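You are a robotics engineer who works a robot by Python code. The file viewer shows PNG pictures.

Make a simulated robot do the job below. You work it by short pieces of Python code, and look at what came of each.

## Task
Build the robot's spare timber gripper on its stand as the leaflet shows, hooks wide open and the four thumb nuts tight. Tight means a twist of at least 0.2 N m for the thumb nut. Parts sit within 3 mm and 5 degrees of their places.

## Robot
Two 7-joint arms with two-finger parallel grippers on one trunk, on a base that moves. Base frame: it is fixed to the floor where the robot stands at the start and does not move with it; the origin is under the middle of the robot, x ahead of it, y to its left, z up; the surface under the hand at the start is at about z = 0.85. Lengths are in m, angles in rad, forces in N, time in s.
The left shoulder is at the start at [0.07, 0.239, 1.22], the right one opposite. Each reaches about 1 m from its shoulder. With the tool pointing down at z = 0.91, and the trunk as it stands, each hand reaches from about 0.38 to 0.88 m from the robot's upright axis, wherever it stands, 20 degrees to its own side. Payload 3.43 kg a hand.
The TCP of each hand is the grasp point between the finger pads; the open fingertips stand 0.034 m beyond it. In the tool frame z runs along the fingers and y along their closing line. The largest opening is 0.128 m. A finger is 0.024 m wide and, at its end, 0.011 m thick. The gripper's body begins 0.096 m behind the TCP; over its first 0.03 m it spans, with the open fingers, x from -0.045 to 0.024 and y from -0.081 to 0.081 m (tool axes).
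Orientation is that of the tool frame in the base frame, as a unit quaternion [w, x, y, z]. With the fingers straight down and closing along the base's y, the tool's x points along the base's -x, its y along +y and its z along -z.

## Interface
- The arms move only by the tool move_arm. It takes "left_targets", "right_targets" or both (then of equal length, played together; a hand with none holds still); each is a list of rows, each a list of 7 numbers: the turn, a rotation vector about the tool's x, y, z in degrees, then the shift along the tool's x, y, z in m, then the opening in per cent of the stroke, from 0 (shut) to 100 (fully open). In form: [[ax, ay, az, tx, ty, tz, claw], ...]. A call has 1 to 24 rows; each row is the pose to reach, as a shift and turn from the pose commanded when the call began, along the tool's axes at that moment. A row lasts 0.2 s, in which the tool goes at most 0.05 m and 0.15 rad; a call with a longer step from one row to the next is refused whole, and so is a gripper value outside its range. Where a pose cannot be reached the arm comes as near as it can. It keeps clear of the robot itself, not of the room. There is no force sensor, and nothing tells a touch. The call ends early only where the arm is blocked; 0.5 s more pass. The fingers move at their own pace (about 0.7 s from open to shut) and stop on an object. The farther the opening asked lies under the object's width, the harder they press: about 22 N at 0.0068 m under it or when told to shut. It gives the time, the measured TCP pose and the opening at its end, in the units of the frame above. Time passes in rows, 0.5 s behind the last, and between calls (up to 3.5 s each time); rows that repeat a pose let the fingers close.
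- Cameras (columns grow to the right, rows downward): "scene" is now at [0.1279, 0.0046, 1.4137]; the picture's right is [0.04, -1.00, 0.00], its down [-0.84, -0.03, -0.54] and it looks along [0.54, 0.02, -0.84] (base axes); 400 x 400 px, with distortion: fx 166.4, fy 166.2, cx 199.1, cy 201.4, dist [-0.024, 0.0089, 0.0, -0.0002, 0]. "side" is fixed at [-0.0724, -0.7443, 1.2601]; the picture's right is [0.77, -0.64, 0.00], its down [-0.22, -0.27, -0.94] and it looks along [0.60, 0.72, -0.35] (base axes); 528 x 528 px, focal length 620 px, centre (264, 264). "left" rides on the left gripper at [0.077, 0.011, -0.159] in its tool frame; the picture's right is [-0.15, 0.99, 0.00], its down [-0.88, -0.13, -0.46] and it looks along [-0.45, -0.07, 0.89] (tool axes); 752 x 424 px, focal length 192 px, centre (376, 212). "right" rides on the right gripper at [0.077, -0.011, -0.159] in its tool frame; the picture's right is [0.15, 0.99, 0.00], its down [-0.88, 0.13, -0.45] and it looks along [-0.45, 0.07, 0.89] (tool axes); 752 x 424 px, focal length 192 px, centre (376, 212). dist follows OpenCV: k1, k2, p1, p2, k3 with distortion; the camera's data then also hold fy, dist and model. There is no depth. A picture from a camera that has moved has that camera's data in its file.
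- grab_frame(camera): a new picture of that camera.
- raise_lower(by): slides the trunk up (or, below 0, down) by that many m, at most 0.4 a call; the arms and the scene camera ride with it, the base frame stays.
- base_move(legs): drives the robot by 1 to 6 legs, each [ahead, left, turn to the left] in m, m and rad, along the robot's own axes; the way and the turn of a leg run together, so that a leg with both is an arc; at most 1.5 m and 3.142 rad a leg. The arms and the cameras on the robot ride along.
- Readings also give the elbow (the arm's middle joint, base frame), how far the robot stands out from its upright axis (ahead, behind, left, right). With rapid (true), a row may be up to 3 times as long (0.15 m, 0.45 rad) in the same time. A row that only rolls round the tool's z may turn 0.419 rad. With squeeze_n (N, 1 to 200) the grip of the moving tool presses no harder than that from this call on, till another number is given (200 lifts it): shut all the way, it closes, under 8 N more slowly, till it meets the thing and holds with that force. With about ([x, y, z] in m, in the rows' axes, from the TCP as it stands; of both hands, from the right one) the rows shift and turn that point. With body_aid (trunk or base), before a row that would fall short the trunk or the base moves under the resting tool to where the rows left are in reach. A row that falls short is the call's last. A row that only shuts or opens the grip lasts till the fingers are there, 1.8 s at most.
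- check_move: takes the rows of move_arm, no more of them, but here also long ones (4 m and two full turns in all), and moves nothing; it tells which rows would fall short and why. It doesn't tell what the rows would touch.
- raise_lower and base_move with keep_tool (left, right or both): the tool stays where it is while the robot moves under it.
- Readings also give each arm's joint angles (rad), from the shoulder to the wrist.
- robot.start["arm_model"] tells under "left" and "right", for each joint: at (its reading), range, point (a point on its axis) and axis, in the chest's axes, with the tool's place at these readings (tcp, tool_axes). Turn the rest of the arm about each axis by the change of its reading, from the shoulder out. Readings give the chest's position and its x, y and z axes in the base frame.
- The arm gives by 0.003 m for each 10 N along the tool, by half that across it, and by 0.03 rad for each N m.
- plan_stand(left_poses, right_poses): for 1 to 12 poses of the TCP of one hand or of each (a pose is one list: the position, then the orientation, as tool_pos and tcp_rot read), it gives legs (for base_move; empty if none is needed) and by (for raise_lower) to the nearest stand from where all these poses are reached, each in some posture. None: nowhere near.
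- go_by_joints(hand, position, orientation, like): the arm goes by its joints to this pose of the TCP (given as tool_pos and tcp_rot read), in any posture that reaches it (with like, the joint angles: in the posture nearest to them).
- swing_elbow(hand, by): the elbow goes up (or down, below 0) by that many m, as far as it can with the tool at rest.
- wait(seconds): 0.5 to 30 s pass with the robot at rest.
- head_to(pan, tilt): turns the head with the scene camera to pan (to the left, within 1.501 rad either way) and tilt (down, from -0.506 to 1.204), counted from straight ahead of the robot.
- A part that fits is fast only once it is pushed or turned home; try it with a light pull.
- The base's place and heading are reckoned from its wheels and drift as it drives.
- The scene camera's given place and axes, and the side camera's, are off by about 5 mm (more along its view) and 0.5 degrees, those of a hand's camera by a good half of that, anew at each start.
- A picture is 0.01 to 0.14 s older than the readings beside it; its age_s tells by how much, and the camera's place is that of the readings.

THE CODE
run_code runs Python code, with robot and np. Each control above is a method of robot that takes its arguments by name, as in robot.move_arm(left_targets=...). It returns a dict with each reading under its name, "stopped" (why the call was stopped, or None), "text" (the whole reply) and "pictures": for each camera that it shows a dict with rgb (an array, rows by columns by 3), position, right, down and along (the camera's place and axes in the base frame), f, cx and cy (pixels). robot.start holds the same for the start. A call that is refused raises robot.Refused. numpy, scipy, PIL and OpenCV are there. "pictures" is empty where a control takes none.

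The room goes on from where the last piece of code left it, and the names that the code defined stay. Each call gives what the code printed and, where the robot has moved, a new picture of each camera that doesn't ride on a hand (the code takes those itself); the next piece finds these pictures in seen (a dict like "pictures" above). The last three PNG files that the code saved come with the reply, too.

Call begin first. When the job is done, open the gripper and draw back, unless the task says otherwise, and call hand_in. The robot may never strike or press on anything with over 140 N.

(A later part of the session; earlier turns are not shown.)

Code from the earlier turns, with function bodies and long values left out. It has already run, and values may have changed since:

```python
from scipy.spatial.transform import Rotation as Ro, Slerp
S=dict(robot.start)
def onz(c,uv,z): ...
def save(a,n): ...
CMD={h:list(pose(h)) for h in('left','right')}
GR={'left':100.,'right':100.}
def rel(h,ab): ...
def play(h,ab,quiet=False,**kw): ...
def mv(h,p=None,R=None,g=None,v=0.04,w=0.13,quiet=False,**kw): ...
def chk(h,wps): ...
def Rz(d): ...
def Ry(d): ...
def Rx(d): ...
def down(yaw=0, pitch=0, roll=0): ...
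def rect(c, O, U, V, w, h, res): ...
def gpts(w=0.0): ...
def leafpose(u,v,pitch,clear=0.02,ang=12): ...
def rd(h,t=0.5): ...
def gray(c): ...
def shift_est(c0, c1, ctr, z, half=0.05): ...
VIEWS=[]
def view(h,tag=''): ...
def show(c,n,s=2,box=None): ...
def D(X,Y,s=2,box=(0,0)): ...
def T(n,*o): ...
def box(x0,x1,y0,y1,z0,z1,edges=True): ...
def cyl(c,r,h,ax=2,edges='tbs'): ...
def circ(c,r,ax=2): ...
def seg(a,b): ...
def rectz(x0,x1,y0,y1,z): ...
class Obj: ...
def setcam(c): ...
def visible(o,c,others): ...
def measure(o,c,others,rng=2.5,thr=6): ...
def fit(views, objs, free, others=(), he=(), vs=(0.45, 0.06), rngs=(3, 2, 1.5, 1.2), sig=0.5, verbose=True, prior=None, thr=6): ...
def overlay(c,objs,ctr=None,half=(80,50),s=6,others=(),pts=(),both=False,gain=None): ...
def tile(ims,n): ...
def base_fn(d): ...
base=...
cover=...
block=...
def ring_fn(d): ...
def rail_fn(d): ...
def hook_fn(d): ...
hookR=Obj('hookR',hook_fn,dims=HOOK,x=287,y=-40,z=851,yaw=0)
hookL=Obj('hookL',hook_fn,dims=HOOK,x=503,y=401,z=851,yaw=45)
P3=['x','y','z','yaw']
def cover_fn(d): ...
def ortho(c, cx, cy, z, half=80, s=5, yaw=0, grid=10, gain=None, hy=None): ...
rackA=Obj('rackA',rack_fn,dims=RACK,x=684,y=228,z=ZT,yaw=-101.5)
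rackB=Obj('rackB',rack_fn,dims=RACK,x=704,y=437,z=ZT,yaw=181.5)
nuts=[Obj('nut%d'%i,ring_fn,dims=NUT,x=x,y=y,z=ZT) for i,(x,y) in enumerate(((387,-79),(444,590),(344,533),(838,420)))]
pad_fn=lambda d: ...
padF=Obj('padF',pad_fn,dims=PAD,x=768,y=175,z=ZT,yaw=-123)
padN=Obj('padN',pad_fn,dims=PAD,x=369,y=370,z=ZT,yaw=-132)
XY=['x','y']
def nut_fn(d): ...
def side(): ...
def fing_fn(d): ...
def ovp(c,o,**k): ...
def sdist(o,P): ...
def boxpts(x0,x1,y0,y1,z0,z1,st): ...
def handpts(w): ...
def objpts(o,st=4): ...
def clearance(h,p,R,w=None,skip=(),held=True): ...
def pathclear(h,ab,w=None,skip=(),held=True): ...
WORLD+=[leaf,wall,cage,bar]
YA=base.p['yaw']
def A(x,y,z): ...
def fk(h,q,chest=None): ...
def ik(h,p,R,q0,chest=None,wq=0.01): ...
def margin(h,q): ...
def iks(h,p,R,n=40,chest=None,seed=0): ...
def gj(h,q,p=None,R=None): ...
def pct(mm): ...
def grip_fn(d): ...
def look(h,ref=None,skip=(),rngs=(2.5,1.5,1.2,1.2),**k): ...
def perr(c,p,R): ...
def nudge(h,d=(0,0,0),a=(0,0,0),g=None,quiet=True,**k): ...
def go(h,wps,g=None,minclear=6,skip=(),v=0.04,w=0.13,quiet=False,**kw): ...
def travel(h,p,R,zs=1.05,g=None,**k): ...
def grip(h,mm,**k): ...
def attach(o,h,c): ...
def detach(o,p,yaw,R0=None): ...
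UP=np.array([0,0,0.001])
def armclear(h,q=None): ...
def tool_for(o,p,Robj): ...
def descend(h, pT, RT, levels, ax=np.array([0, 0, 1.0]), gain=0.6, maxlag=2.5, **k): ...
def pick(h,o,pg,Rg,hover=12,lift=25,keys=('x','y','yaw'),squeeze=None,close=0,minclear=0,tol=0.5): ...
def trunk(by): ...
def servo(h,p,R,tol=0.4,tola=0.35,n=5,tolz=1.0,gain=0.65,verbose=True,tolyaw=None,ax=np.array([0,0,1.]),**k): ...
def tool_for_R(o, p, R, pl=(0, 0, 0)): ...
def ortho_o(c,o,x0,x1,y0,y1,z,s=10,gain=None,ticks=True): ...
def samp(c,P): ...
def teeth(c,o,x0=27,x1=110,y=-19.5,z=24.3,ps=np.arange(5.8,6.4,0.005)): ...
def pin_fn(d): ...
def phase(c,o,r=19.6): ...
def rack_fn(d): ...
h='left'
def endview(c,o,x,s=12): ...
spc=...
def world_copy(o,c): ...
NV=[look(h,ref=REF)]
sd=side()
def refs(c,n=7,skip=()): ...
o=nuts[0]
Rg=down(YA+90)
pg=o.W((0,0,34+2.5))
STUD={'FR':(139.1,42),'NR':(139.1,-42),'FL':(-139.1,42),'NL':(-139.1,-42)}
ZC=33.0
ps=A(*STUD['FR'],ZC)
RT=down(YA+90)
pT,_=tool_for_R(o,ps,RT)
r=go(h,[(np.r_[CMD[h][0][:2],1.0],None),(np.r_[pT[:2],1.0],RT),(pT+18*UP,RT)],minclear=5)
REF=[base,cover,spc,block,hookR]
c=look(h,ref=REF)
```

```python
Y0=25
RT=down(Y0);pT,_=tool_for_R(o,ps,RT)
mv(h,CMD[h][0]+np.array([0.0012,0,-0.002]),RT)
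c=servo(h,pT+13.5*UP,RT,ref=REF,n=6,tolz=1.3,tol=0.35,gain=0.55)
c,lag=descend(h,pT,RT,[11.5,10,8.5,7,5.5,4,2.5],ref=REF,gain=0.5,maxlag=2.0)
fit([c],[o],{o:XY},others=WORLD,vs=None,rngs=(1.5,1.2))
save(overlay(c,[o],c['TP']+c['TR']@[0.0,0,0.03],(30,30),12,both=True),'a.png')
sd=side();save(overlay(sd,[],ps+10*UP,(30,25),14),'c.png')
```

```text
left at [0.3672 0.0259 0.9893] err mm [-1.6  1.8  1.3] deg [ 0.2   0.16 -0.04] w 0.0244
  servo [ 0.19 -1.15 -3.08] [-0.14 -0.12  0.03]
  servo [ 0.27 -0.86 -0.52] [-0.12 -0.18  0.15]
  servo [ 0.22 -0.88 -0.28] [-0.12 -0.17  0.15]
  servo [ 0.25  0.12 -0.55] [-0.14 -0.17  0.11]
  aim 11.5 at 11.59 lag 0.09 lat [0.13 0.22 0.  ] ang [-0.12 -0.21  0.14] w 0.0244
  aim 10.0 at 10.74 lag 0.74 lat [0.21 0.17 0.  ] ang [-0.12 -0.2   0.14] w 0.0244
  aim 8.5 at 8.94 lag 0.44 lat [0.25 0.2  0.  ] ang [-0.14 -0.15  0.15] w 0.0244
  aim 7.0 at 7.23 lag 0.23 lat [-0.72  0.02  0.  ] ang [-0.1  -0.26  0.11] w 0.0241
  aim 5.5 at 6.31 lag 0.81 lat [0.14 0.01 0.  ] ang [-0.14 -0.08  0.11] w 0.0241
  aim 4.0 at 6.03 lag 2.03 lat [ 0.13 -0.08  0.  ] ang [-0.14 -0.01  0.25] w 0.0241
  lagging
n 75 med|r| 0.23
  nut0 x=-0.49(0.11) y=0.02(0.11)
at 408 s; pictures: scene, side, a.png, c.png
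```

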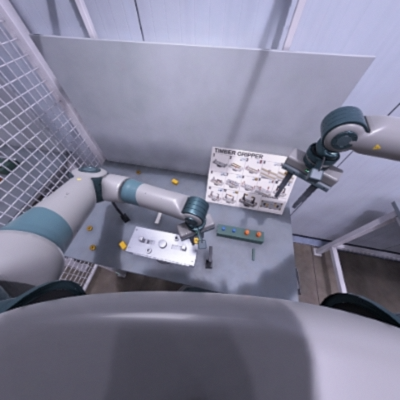

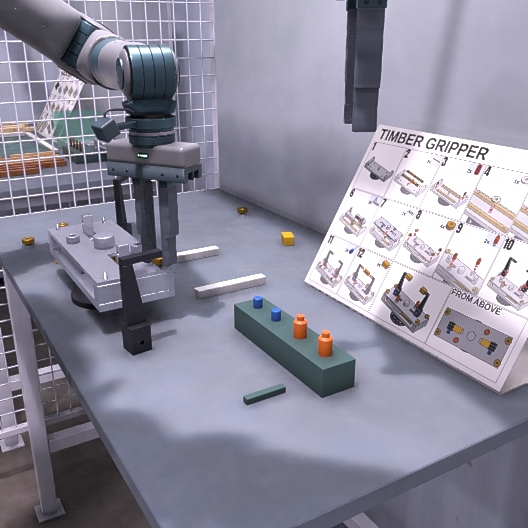

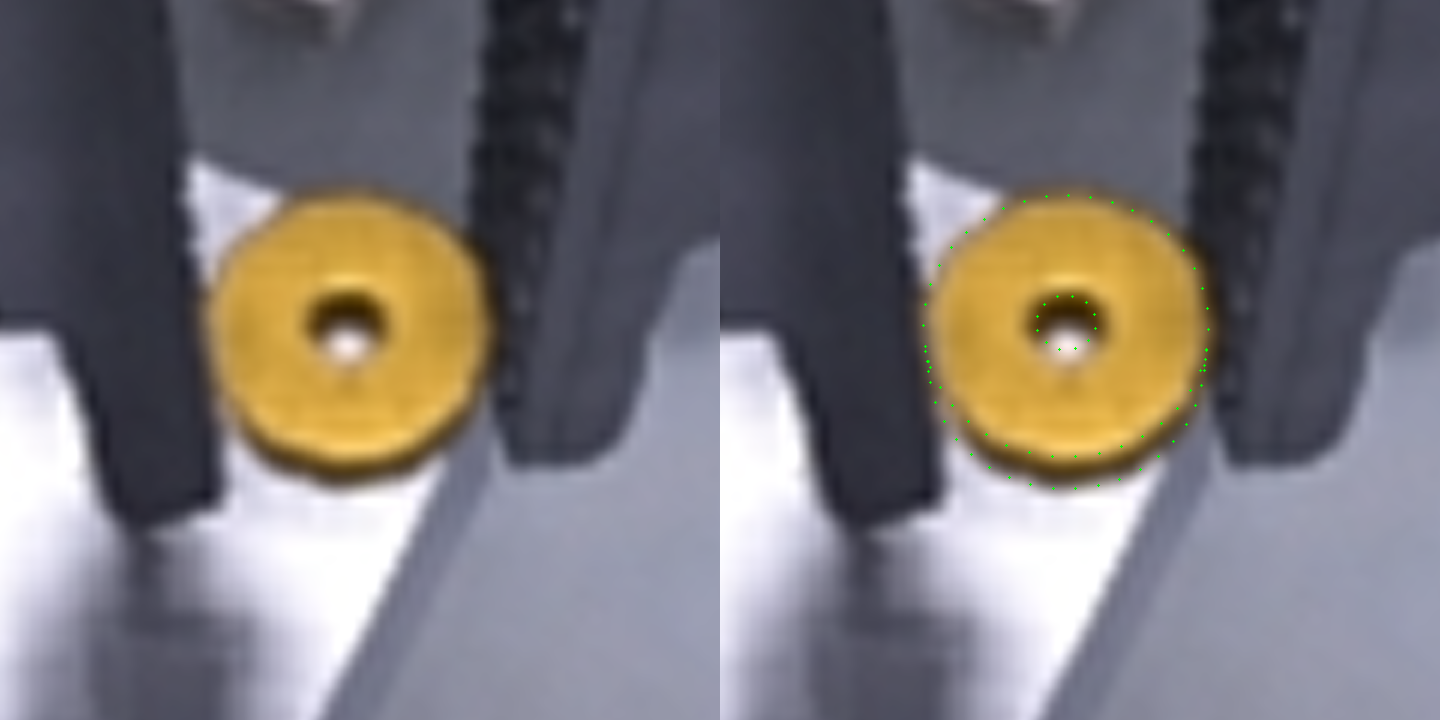

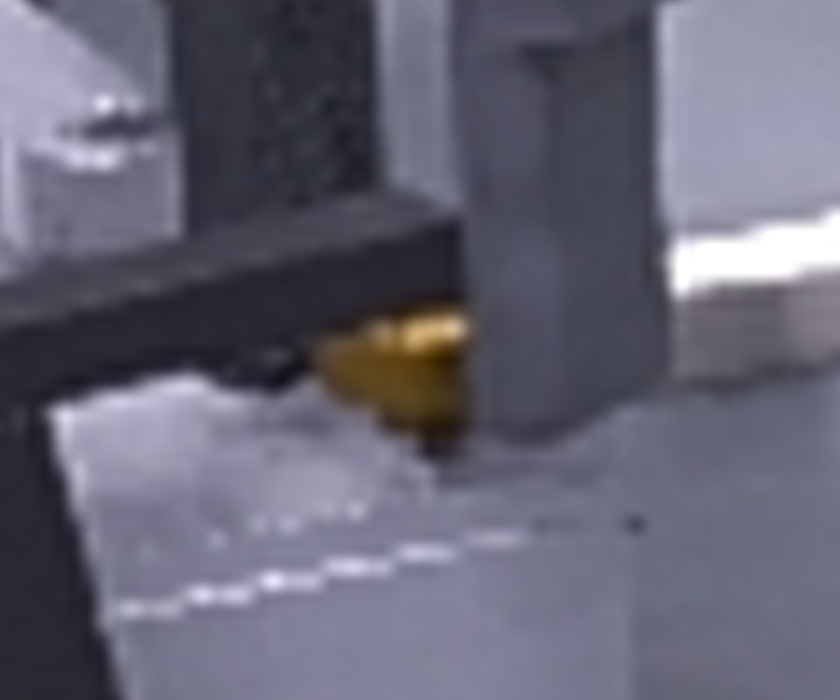

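```python
def yaw_of(R): return np.degrees(np.arctan2(-R[1,0],-R[0,0]))
def turn(h,t,dyaw,dz=0,step=8,g=None):
    p0,R0=CMD[h];t=np.array([t[0],t[1],0])/1000;axp=p0+R0@t;n=max(1,int(np.ceil(abs(dyaw)/step)));ab=[]
    for i in range(1,n+1):
        R=Rz(dyaw*i/n)@R0;ab.append((axp-R@t+np.array([0,0,dz/1000*i/n]),R,GR[h] if g is None else g))
    return play(h,ab,quiet=True)
def nutstate(h,o,ps,pr=True,**k):
    c=look(h,**k);t=o.T(c)[0];d=(t-ps)*1000
    a=np.degrees(Ro.from_matrix(c['TR']@CMD[h][1].T).as_rotvec());ce=(c['TP']-CMD[h][0])*1000
    if pr: print('yaw %.0f j7 %.2f z %.2f lat %s hand-cmd %s lagyaw %.2f tilt %s w %.4f'%(yaw_of(CMD[h][1]),S[h+'_joint angles'][6],d[2],np.round(d[:2],2),np.round(ce,1),a[2],np.round(a[:2],2),S[h+'_grip_width']))
    return c,d,a,ce
o.p.update(x=-0.55,y=-0.05)
REF=[base,cover,spc,block,hookR]
nutstate(h,o,ps,ref=REF)
for i in range(6):
    turn(h,(o.p['x'],o.p['y']),-45,dz=-0.1)
    c,d,a,ce=nutstate(h,o,ps,ref=REF)
    if abs(a[2])>1.5: break
save(overlay(c,[o],c['TP']+c['TR']@[0.0,0,0.03],(30,30),12,both=True),'a.png')
sd=side();save(overlay(sd,[],ps+10*UP,(30,25),14),'c.png')
```

```text
yaw 25 j7 2.29 z 6.02 lat [-0.25  0.19] hand-cmd [-1.8  0.9  2.5] lagyaw -0.25 tilt [0.14 0.01] w 0.0241
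yaw -20 j7 1.58 z 5.82 lat [-0.05  0.36] hand-cmd [-1.6  1.2  2.4] lagyaw 0.14 tilt [-0.03  0.13] w 0.0234
yaw -65 j7 0.88 z 5.63 lat [0.05 0.42] hand-cmd [-1.4  1.2  2.3] lagyaw 0.17 tilt [0.02 0.24] w 0.0234
yaw -110 j7 0.17 z 5.36 lat [0.1  0.31] hand-cmd [-1.4  1.   2.2] lagyaw -0.10 tilt [0.18 0.15] w 0.0234
yaw -155 j7 -0.54 z 5.12 lat [-0.11  0.18] hand-cmd [-1.8  0.7  2. ] lagyaw 0.22 tilt [ 0.38 -0.12] w 0.0234
yaw 160 j7 -1.34 z 5.41 lat [-0.24  0.21] hand-cmd [-1.9  0.9  2.4] lagyaw 0.08 tilt [ 0.17 -0.13] w 0.0234
yaw 115 j7 -2.10 z 4.98 lat [-0.22  0.37] hand-cmd [-2.   1.1  2.1] lagyaw -0.14 tilt [ 0.18 -0.24] w 0.0234
at 418 s; pictures: scene, side, a.png, c.png
```

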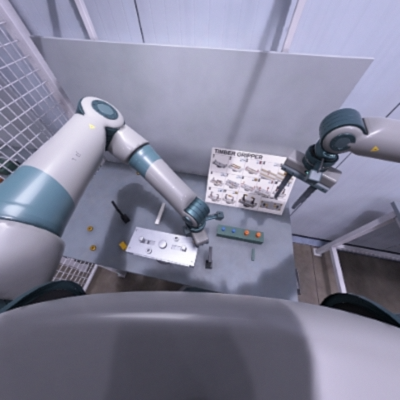

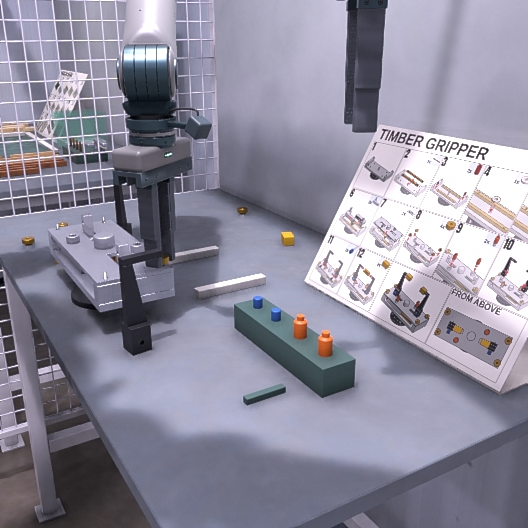

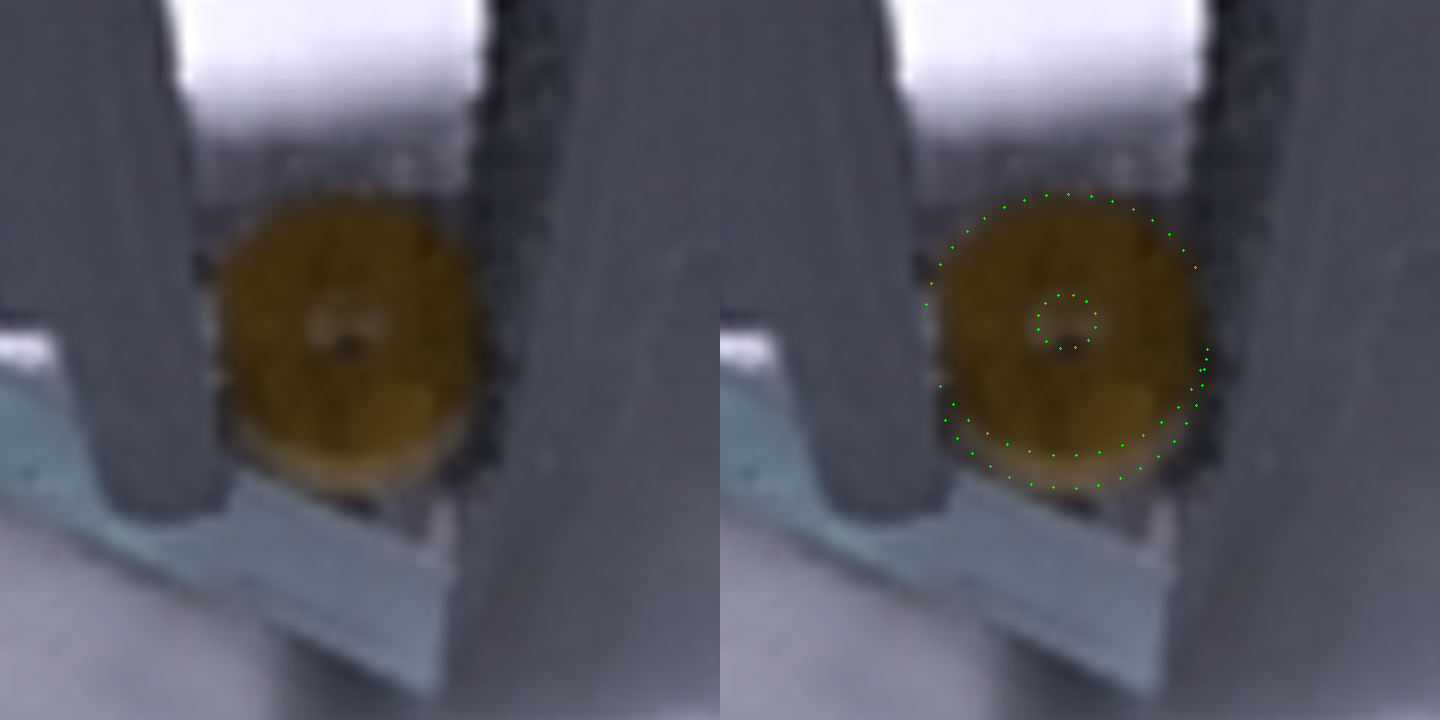

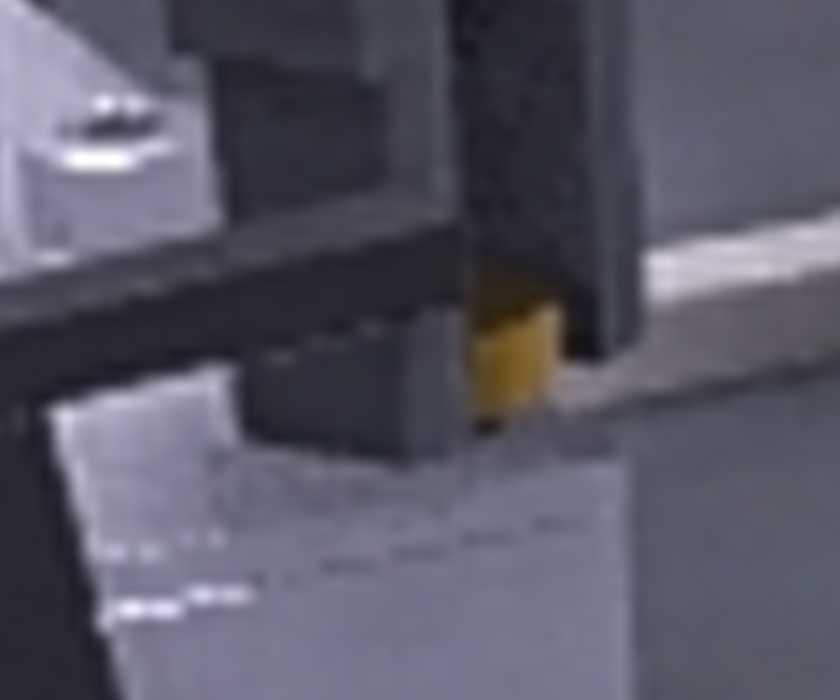

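```python
def regrip(h,o,ps,znut,Y0,total,ref):
    nudge(h,(0,0,1.5));grip(h,35)
    detach(o,ps+znut*UP,0)
    turn(h,(0,0),total,step=20)
    Rg=down(Y0);pg=ps+(znut+36.7)*UP
    c=servo(h,pg,Rg,ref=ref,n=3,tol=0.5,tolz=1.0,tolyaw=2,gain=0.6,verbose=False)
    fit([c],[o],{o:XY},others=WORLD,vs=None,rngs=(1.5,1.2),verbose=False,prior={'x':0.3,'y':0.3})
    d=(o.local()[0]-ps)*1000
    w=grip(h,0)
    c=look(h,ref=ref);detach(o,ps+znut*UP,0);attach(o,h,c)
    print('regrip: nut seen off',np.round(d[:2],2),'in hand',np.round([o.p[k] for k in 'xyz'],2),'w',w)
    o.p['y']=0
    return c
def stroke(h,o,ps,ref,n=6,da=-45,dz=-0.17,maxlag=0.6):
    L=[]
    for i in range(n):
        turn(h,(o.p['x'],o.p['y']),da,dz=dz)
        c,d,a,ce=nutstate(h,o,ps,ref=ref);L.append((d[2],a[2]))
        if a[2]>maxlag: return c,L,True
    return c,L,False
zn=5.0
for k in range(2):
    regrip(h,o,ps,zn,Y0,270,REF)
    nudge(h,(0,0,-1.0))
    c,L,tight=stroke(h,o,ps,REF);zn=np.mean([l[0] for l in L[-2:]])-0.1
    print(S['left_elbow'],armclear(h))
    if tight: break
sd=side();save(overlay(sd,[],ps+10*UP,(30,25),14),'c.png')
```

```text
regrip: nut seen off [-0.11  0.1 ] in hand [-0.13 -0.31 35.99] w 23.599999999999998
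yaw -20 j7 1.43 z 4.92 lat [-0.08  0.35] hand-cmd [-1.8  1.5  0.8] lagyaw 0.06 tilt [0.13 0.28] w 0.0236
yaw -65 j7 0.73 z 4.71 lat [-0.05  0.32] hand-cmd [-1.8  1.4  0.7] lagyaw -0.13 tilt [0.26 0.22] w 0.0236
yaw -110 j7 0.03 z 4.79 lat [0.06 0.44] hand-cmd [-1.8  1.5  1. ] lagyaw -0.14 tilt [0.26 0.02] w 0.0236
yaw -155 j7 -0.67 z 4.48 lat [-0.03  0.16] hand-cmd [-1.9  1.3  0.9] lagyaw -0.14 tilt [ 0.16 -0.02] w 0.0236
yaw 160 j7 -1.36 z 4.53 lat [-0.29 -0.02] hand-cmd [-2.3  1.1  1.1] lagyaw 0.09 tilt [ 0.19 -0.2 ] w 0.0236
yaw 115 j7 -2.12 z 4.23 lat [-0.26  0.22] hand-cmd [-2.2  1.5  1. ] lagyaw -0.09 tilt [ 0.06 -0.08] w 0.0236
[0.4957, 0.277, 1.3946] [(127, 'hookR'), (158, 'base'), (168, 'cover')]
regrip: nut seen off [-0.1   0.12] in hand [ 0.12 -0.31 36.52] w 23.5
yaw -20 j7 1.42 z 4.18 lat [-0.05  0.38] hand-cmd [-1.2  2.4  1.1] lagyaw -0.02 tilt [0.21 0.11] w 0.0235
yaw -65 j7 0.73 z 4.02 lat [0.04 0.44] hand-cmd [-1.1  2.5  1.1] lagyaw 0.06 tilt [0.16 0.07] w 0.0234
yaw -110 j7 0.03 z 3.88 lat [0.11 0.3 ] hand-cmd [-1.2  2.2  1.1] lagyaw -0.14 tilt [ 0.38 -0.11] w 0.0234
yaw -155 j7 -0.66 z 3.66 lat [0.  0.2] hand-cmd [-1.3  2.2  1.1] lagyaw 0.23 tilt [ 0.26 -0.19] w 0.0234
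yaw 160 j7 -1.37 z 3.79 lat [0.01 0.  ] hand-cmd [-1.3  2.1  1.4] lagyaw -0.06 tilt [ 0.18 -0.18] w 0.0234
yaw 115 j7 -2.12 z 3.38 lat [-0.34  0.47] hand-cmd [-1.6  2.6  1.2] lagyaw -0.11 tilt [ 0.15 -0.14] w 0.0234
[0.496, 0.2739, 1.3955] [(127, 'hookR'), (158, 'base'), (168, 'cover')]
at 452 s; pictures: scene, side, c.png
```

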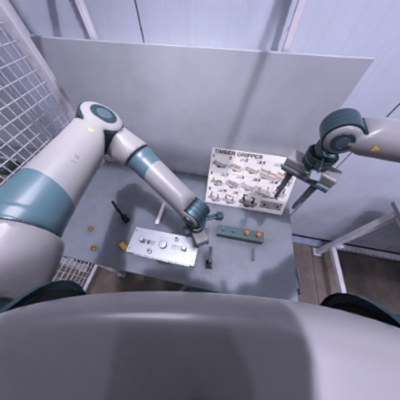

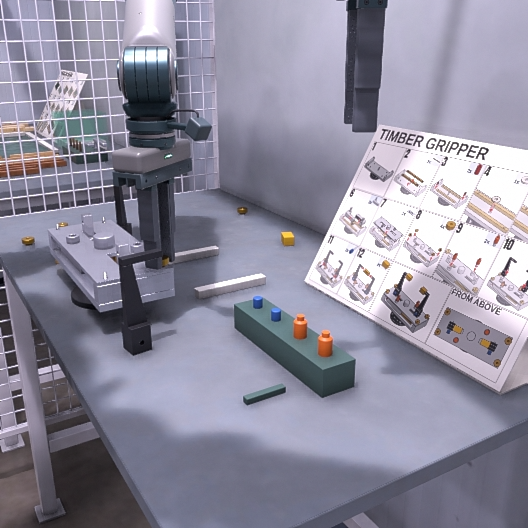

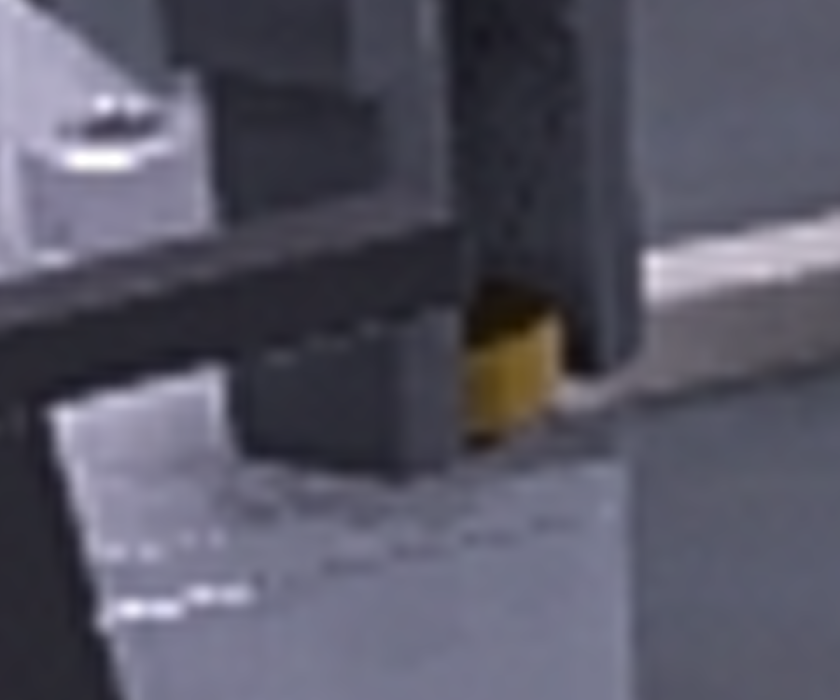

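```python
for k in range(6):
    regrip(h,o,ps,zn,Y0,270,REF)
    nudge(h,(0,0,-1.0))
    c,L,tight=stroke(h,o,ps,REF,dz=-0.14);zn=np.mean([l[0] for l in L[-2:]])-0.1
    if tight: break
sd=side();save(overlay(sd,[],ps+10*UP,(30,25),14),'c.png')
save(overlay(c,[o],c['TP']+c['TR']@[0.0,0,0.03],(30,30),12,both=True),'a.png')
```

```text
regrip: nut seen off [-0.16  0.17] in hand [-0.43 -0.33 36.24] w 23.5
yaw -20 j7 1.42 z 3.34 lat [-0.06  0.37] hand-cmd [-1.4  2.2  0.5] lagyaw 0.15 tilt [0.14 0.34] w 0.0234
yaw -65 j7 0.73 z 3.37 lat [0.05 0.49] hand-cmd [-1.3  2.3  0.6] lagyaw 0.41 tilt [0.16 0.35] w 0.0234
yaw -110 j7 0.02 z 3.03 lat [0.11 0.29] hand-cmd [-1.3  2.1  0.4] lagyaw 0.01 tilt [0.22 0.18] w 0.0234
yaw -155 j7 -0.68 z 2.94 lat [0.09 0.17] hand-cmd [-1.4  1.9  0.5] lagyaw 0.16 tilt [0.23 0.09] w 0.0234
yaw 160 j7 -1.38 z 2.64 lat [-0.31  0.09] hand-cmd [-1.9  1.8  0.3] lagyaw -0.12 tilt [ 0.32 -0.02] w 0.0234
yaw 115 j7 -2.13 z 2.35 lat [-0.33  0.35] hand-cmd [-2.   2.2  0.2] lagyaw 0.12 tilt [ 0.13 -0.2 ] w 0.0234
regrip: nut seen off [-0.03  0.11] in hand [-0.1  -0.26 36.96] w 23.2
yaw -20 j7 1.40 z 2.27 lat [-0.11  0.36] hand-cmd [-2.2  2.2  1.3] lagyaw 0.16 tilt [0.22 0.01] w 0.0232
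yaw -65 j7 0.72 z 2.20 lat [0.05 0.41] hand-cmd [-2.   2.3  1.3] lagyaw 0.21 tilt [0.17 0.05] w 0.0232
yaw -110 j7 0.02 z 1.85 lat [0.03 0.26] hand-cmd [-2.2  2.1  1.1] lagyaw 0.08 tilt [ 0.23 -0.11] w 0.0232
yaw -155 j7 -0.68 z 1.78 lat [0.02 0.17] hand-cmd [-2.2  2.1  1.2] lagyaw 0.28 tilt [ 0.15 -0.1 ] w 0.0232
yaw 160 j7 -1.38 z 1.71 lat [-0.28  0.07] hand-cmd [-2.6  2.   1.3] lagyaw -0.17 tilt [ 0.05 -0.24] w 0.0232
yaw 115 j7 -2.12 z 1.69 lat [-0.32  0.4 ] hand-cmd [-2.6  2.5  1.4] lagyaw 0.19 tilt [-0.18 -0.19] w 0.0232
regrip: nut seen off [0.01 0.15] in hand [-0.55 -0.33 35.94] w 23.400000000000002
yaw -20 j7 1.40 z 1.55 lat [-0.2   0.46] hand-cmd [-1.7  1.3  1.9] lagyaw 0.06 tilt [ 0.09 -0.  ] w 0.0234
yaw -65 j7 0.71 z 1.26 lat [0.04 0.47] hand-cmd [-1.4  1.3  1.7] lagyaw 0.00 tilt [ 0.09 -0.01] w 0.0234
yaw -110 j7 0.02 z 1.17 lat [0.07 0.43] hand-cmd [-1.4  1.3  1.8] lagyaw 0.13 tilt [ 0.04 -0.1 ] w 0.0234
yaw -155 j7 -0.68 z 1.10 lat [0.01 0.25] hand-cmd [-1.4  1.2  1.9] lagyaw 0.56 tilt [-0.1   0.09] w 0.0235
yaw 160 j7 -1.38 z 1.08 lat [-0.09 -0.07] hand-cmd [-1.4  0.9  2. ] lagyaw 0.75 tilt [-0.12  0.16] w 0.0235
at 500 s; pictures: scene, side, c.png, a.png
```

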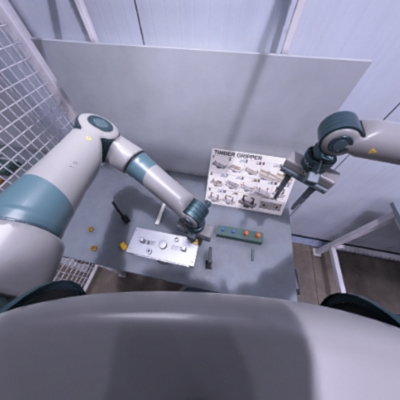

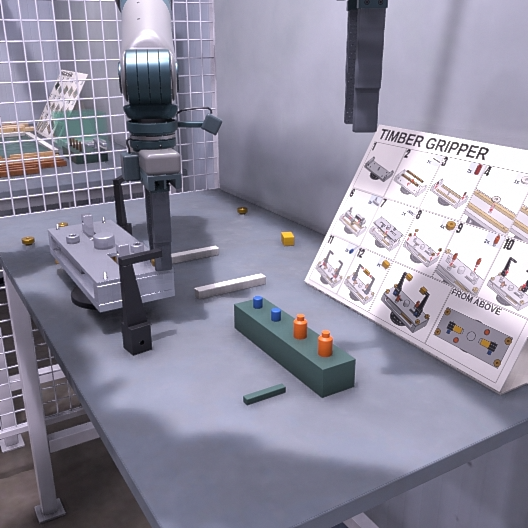

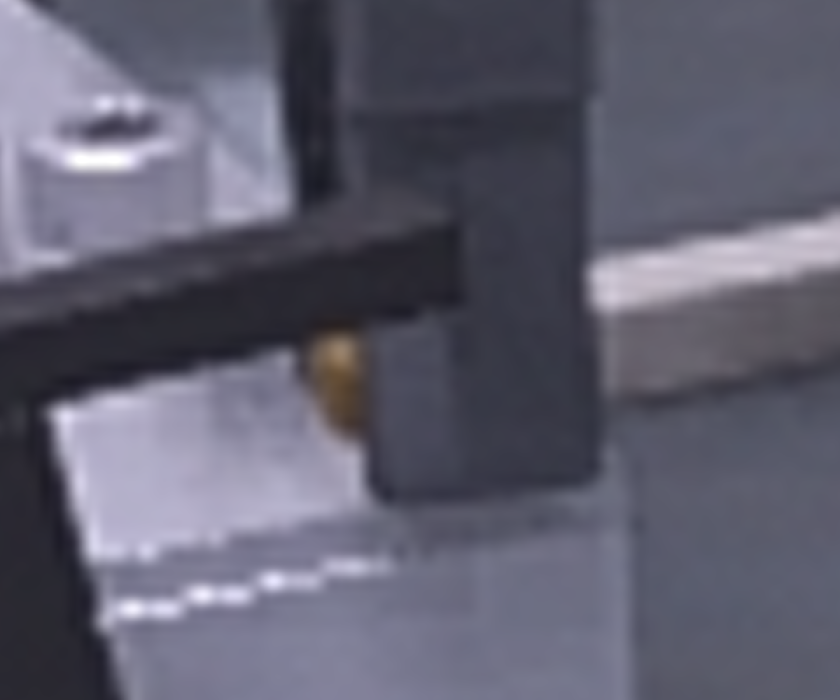

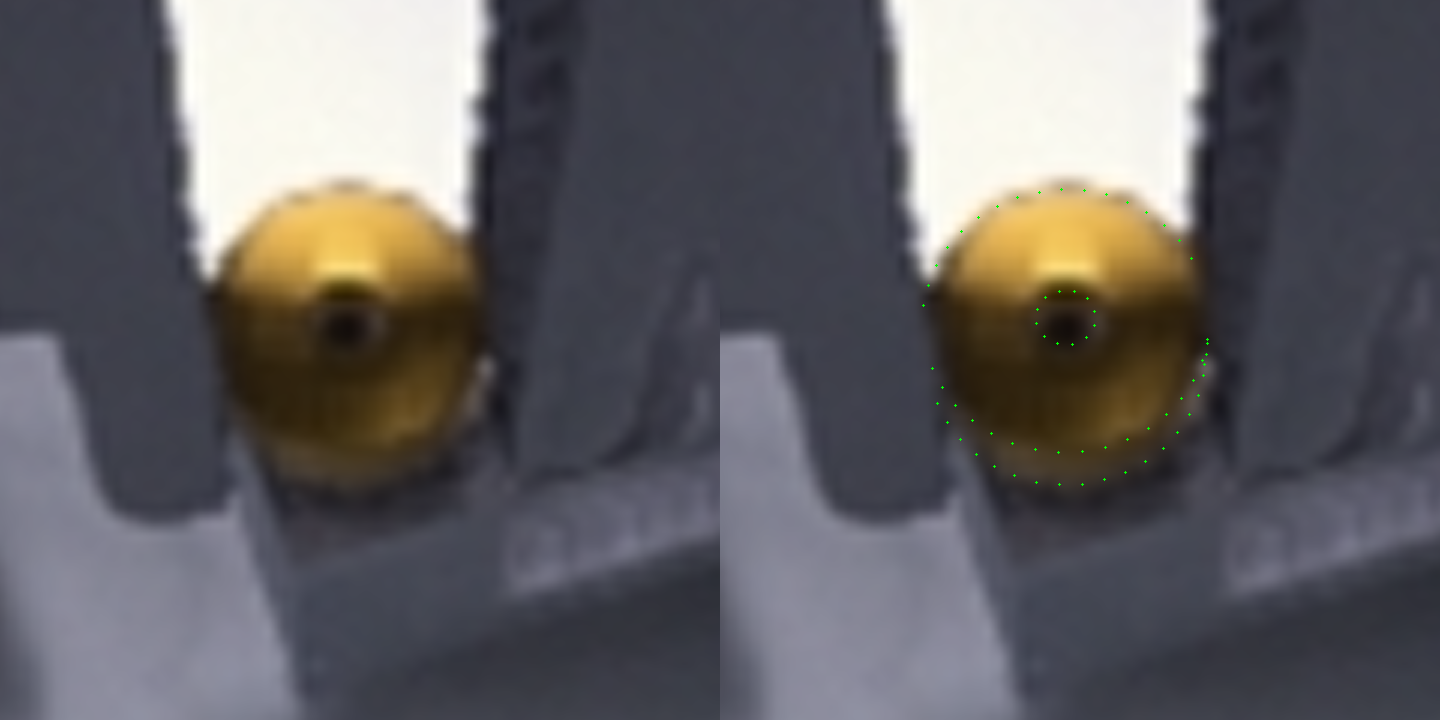

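```python
ims=[]
for i in range(5):
    turn(h,(o.p['x'],o.p['y']),-10,dz=0,step=4)
    c,d,a,ce=nutstate(h,o,ps,ref=REF);ims.append(ortho_o(c,o,-16,16,-16,16,12.5,9,ticks=False))
print('open and compare');p_,R_=CMD[h]
nudge(h,(0,0,1.5));nutstate(h,o,ps,ref=REF)
grip(h,35);c,d,a,ce=nutstate(h,o,ps,ref=REF)
save(np.hstack(ims),'a.png')
```

```text
yaw 150 j7 -1.53 z 1.20 lat [-1.16  0.54] hand-cmd [-2.5  1.5  2.1] lagyaw 0.43 tilt [0.02 0.14] w 0.0242
yaw 140 j7 -1.69 z 0.75 lat [-1.05  0.75] hand-cmd [-2.5  1.7  1.7] lagyaw 0.17 tilt [0.   0.04] w 0.0248
yaw 130 j7 -1.88 z 0.90 lat [-0.82  0.89] hand-cmd [-2.1  1.7  1.8] lagyaw 0.36 tilt [0.22 0.28] w 0.0248
yaw 120 j7 -2.04 z 0.45 lat [-0.66  0.94] hand-cmd [-2.   1.7  1.3] lagyaw 0.16 tilt [0.3  0.16] w 0.0242
yaw 110 j7 -2.22 z 0.38 lat [-0.84  1.44] hand-cmd [-2.2  2.3  1.3] lagyaw 0.89 tilt [0.15 0.2 ] w 0.0235
open and compare
yaw 110 j7 -2.22 z 0.41 lat [-0.75  1.38] hand-cmd [-2.1  2.2 -0.2] lagyaw 0.36 tilt [0.14 0.23] w 0.0236
yaw 110 j7 -2.23 z 1.42 lat [-0.59  1.07] hand-cmd [-1.9  1.9  0.8] lagyaw -0.11 tilt [0.21 0.25] w 0.0356
at 508 s; pictures: scene, side, a.png
```

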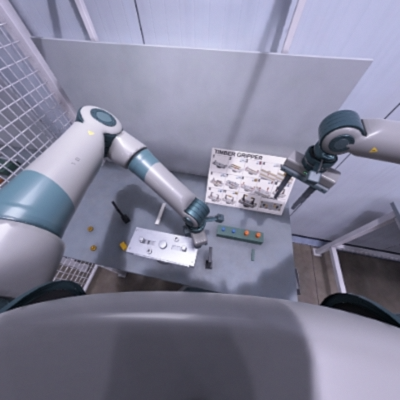

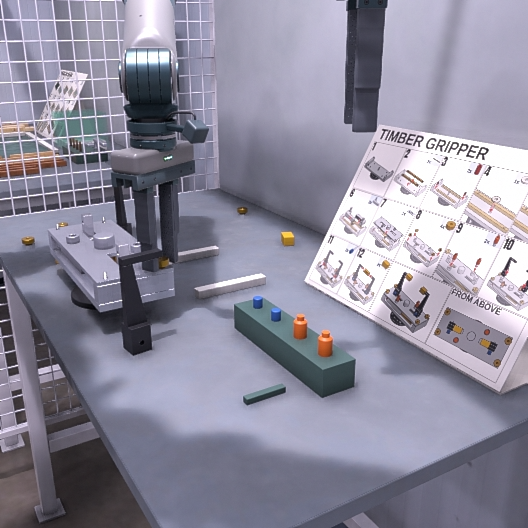

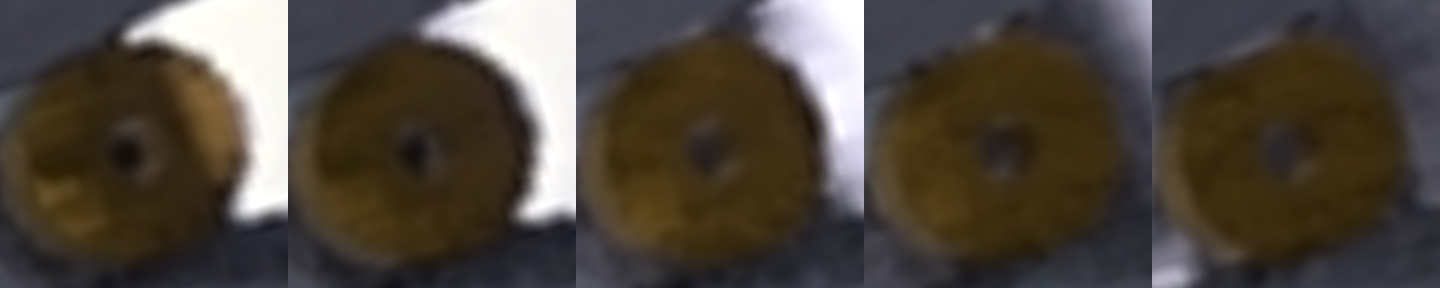

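```python
detach(o,ps+0.3*UP,0)
nudge(h,(0,0,25),v=0.012);turn(h,(0,0),200,step=20)
c=look(h,ref=REF);nudge(h,(0,0,30));sd=side()
fit([c,sd],[o],{o:['x','y','z']},others=WORLD,vs=None,rngs=(1.5,1.2));print(base.L(o.local()[0]))
save(overlay(sd,[o],ps+10*UP,(30,25),12,both=True,others=WORLD),'c.png')
o=nuts[2];Rg=down(-30);pg=o.W((0,0,34+2.5))
go(h,[((0.42,0.2,1.03),down(-40)),((0.39,0.33,1.02),Rg)],g=pct(38));print(armclear(h),S['left_joint angles'],S['left_elbow'])
go(h,[((0.37,0.44,0.99),Rg)]);print(armclear(h),S['left_joint angles'],S['left_elbow'])
go(h,[(pg+45*UP,Rg)]);print(armclear(h),S['left_joint angles'],S['left_elbow'],S['stands out'])
c=look(h,skip=[o]);fit([c],[o],{o:XY},others=WORLD,vs=None,rngs=(2.5,1.5,1.2))
save(overlay(c,WORLD,s=2),'a.png')
```

```text
n 138 med|r| 0.24
  nut0 x=368.32(0.12) y=24.00(0.13) z=935.92(0.16)
[138.9354  42.0774  33.829 ]
clear [(22.2, 'rackA'), (30.8, 'rackB'), (43.4, 'hookR')]
left at [0.388  0.3306 1.0226] err mm [-2.   0.6  2.6] deg [0.09 0.33 0.09] w 0.0385
[(71, 'cage'), (196, 'hookL'), (208, 'base')] [0.953, 1.171, -1.477, 2.311, 1.07, -1.389, 0.651] [0.2328, 0.6207, 1.3372]
clear [(44.7, 'cover'), (46.2, 'rackA'), (47.5, 'base')]
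left at [0.3666 0.4396 0.9922] err mm [-3.4 -0.4  2.2] deg [-0.14 -0.08 -0.13] w 0.0385
[(50, 'cage'), (173, 'hookL'), (207, 'base')] [0.853, 1.396, -1.491, 2.189, 1.073, -1.145, 0.372] [0.149, 0.6568, 1.3823]
clear [(35.6, 'nut2'), (47.5, 'table'), (79.1, 'padN')]
left at [0.3394 0.528  0.9303] err mm [-4.4  2.  -1.4] deg [ 0.    0.   -0.02] w 0.0385
[(49, 'cage'), (183, 'hookL'), (216, 'cover')] [0.733, 1.47, -1.545, 1.974, 1.094, -0.883, 0.155] [0.1201, 0.6628, 1.3943] [0.507, 0.299, 0.734, 0.662]
n 72 med|r| 0.27
  nut2 x=344.40(0.13) y=523.22(0.15)
at 519 s; pictures: scene, side, c.png, a.png
```

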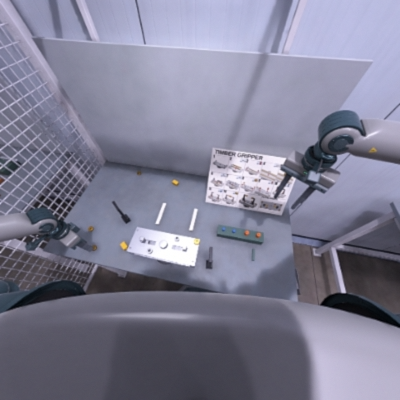

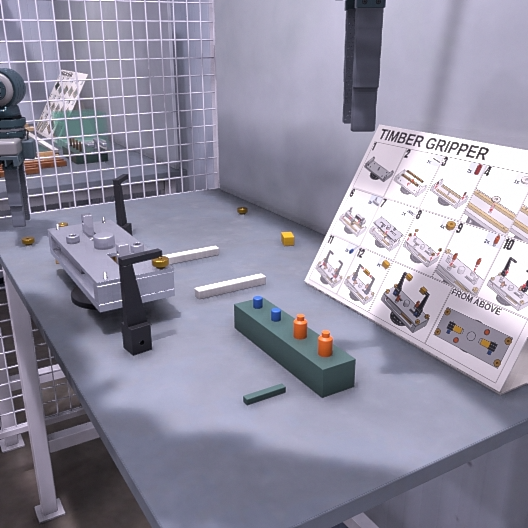

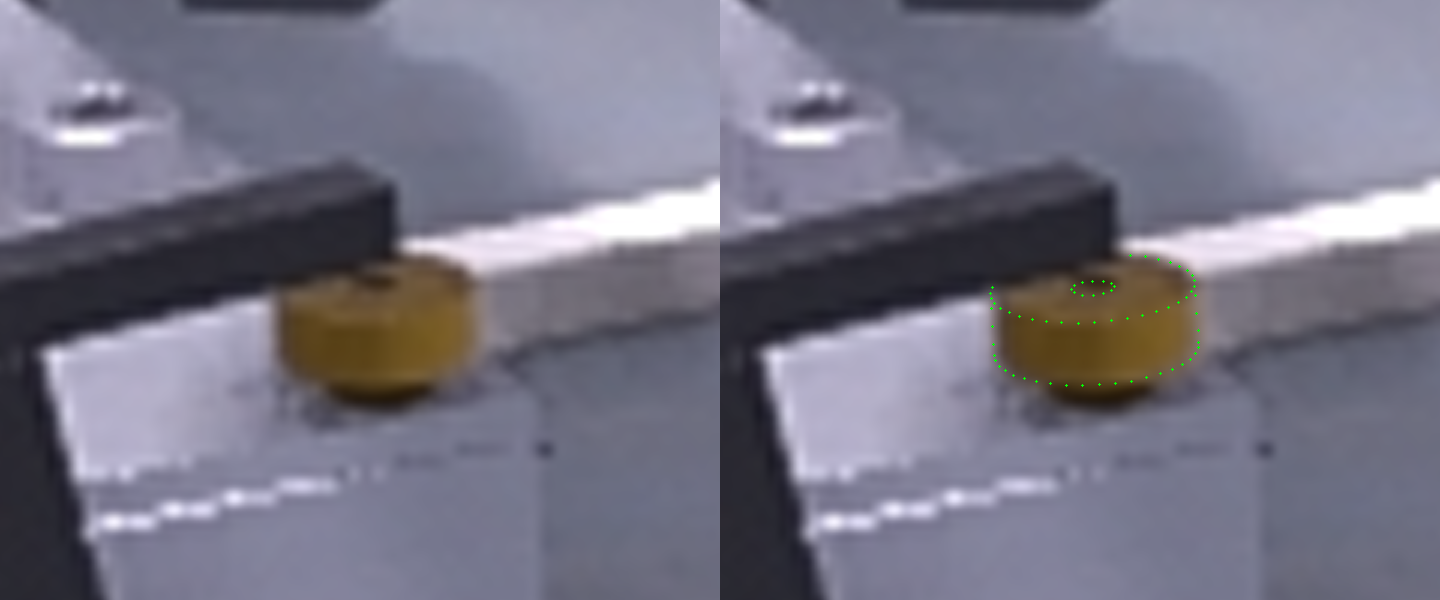

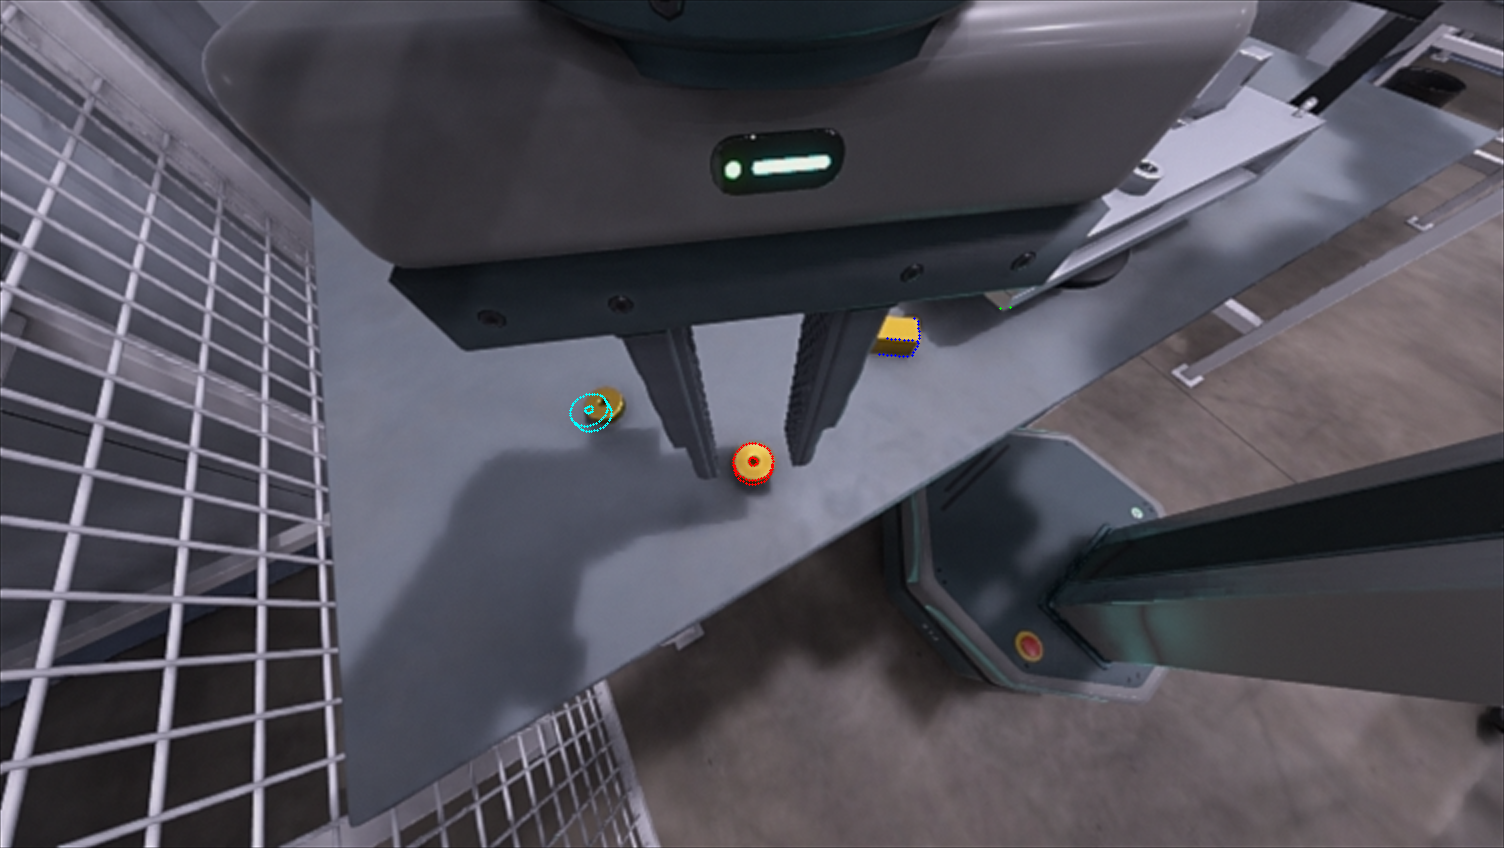

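```python
a=onz(c,D(599,401),0.8627);nuts[1].p.update(x=a[0]*1000,y=a[1]*1000);print(a)
fit([c,VIEWS[18],VIEWS[24],VIEWS[25],VIEWS[26]],[nuts[1],nuts[2]],{nuts[1]:XY,nuts[2]:XY},others=WORLD,vs=None,rngs=(2.5,1.5,1.2))
pg=o.W((0,0,34+2.5))
c=pick(h,o,pg,Rg,hover=14,keys=XY,lift=20,tol=0.4)
save(overlay(c,[o],c['TP']+c['TR']@[0.0,0,0.03],(30,30),12,both=True),'a.png')
ps=A(*STUD['NL'],ZC);RT=down(Y0);pT,_=tool_for_R(o,ps,RT)
go(h,[(np.r_[CMD[h][0][:2],1.0],None),(np.r_[pT[:2],1.0],down(-10)),(pT+18*UP,RT)],minclear=5)
print(S['left_joint angles'],armclear(h))
print(chk(h,[(CMD[h][0],down(y)) for y in(-60,-150,-245)])['text'])
```

```text
[0.4447 0.5787 0.8627]
n 622 med|r| 0.34
  nut1 x=443.29(0.12) y=577.98(0.10)
  nut2 x=344.15(0.07) y=522.91(0.08)
clear [(7.9, 'nut2'), (16.5, 'table'), (69.1, 'nut1')]
left at [0.3432 0.5246 0.9004] err mm [-1.   1.7 -0.3] deg [-0.14 -0.08 -0.02] w 0.0385
  servo [ 1.35 -1.67 -0.22] [-0.    0.1   0.02]
  servo [-0.06 -0.81 -0.32] [-0.05 -0.01  0.07]
  servo [-0.39 -0.83 -0.4 ] [-0.06  0.    0.04]
  servo [ 0.14  0.25 -1.57] [-0.08  0.17  0.01]
at grasp [1.2417 0.4102 0.8534] [-0.0715  0.016   0.0307]
at grasp [-0.4094 -0.2411 -0.2338] [-0.0221  0.0759  0.0233]
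gripped 24.400000000000002 [-0.9064  0.2929 -0.1282] [0.0038 0.0138 0.0454]
expected [ 0.94 -0.2  36.63] w 0.0244
n 67 med|r| 0.32
  nut2 x=0.73(0.14) y=-0.48(0.12)
clear [(9.2, 'base'), (17.8, 'cover'), (24.5, 'rackA')]
left at [0.3283 0.314  0.9907] err mm [-1.9  1.4  1. ] deg [-0.14  0.09 -0.29] w 0.0244
[0.771, 1.171, -1.466, 2.409, 0.888, -1.384, 1.721] [(74, 'cage'), (174, 'base'), (184, 'cover')]
every row is in reach
at 528 s; pictures: scene, side, a.png
```

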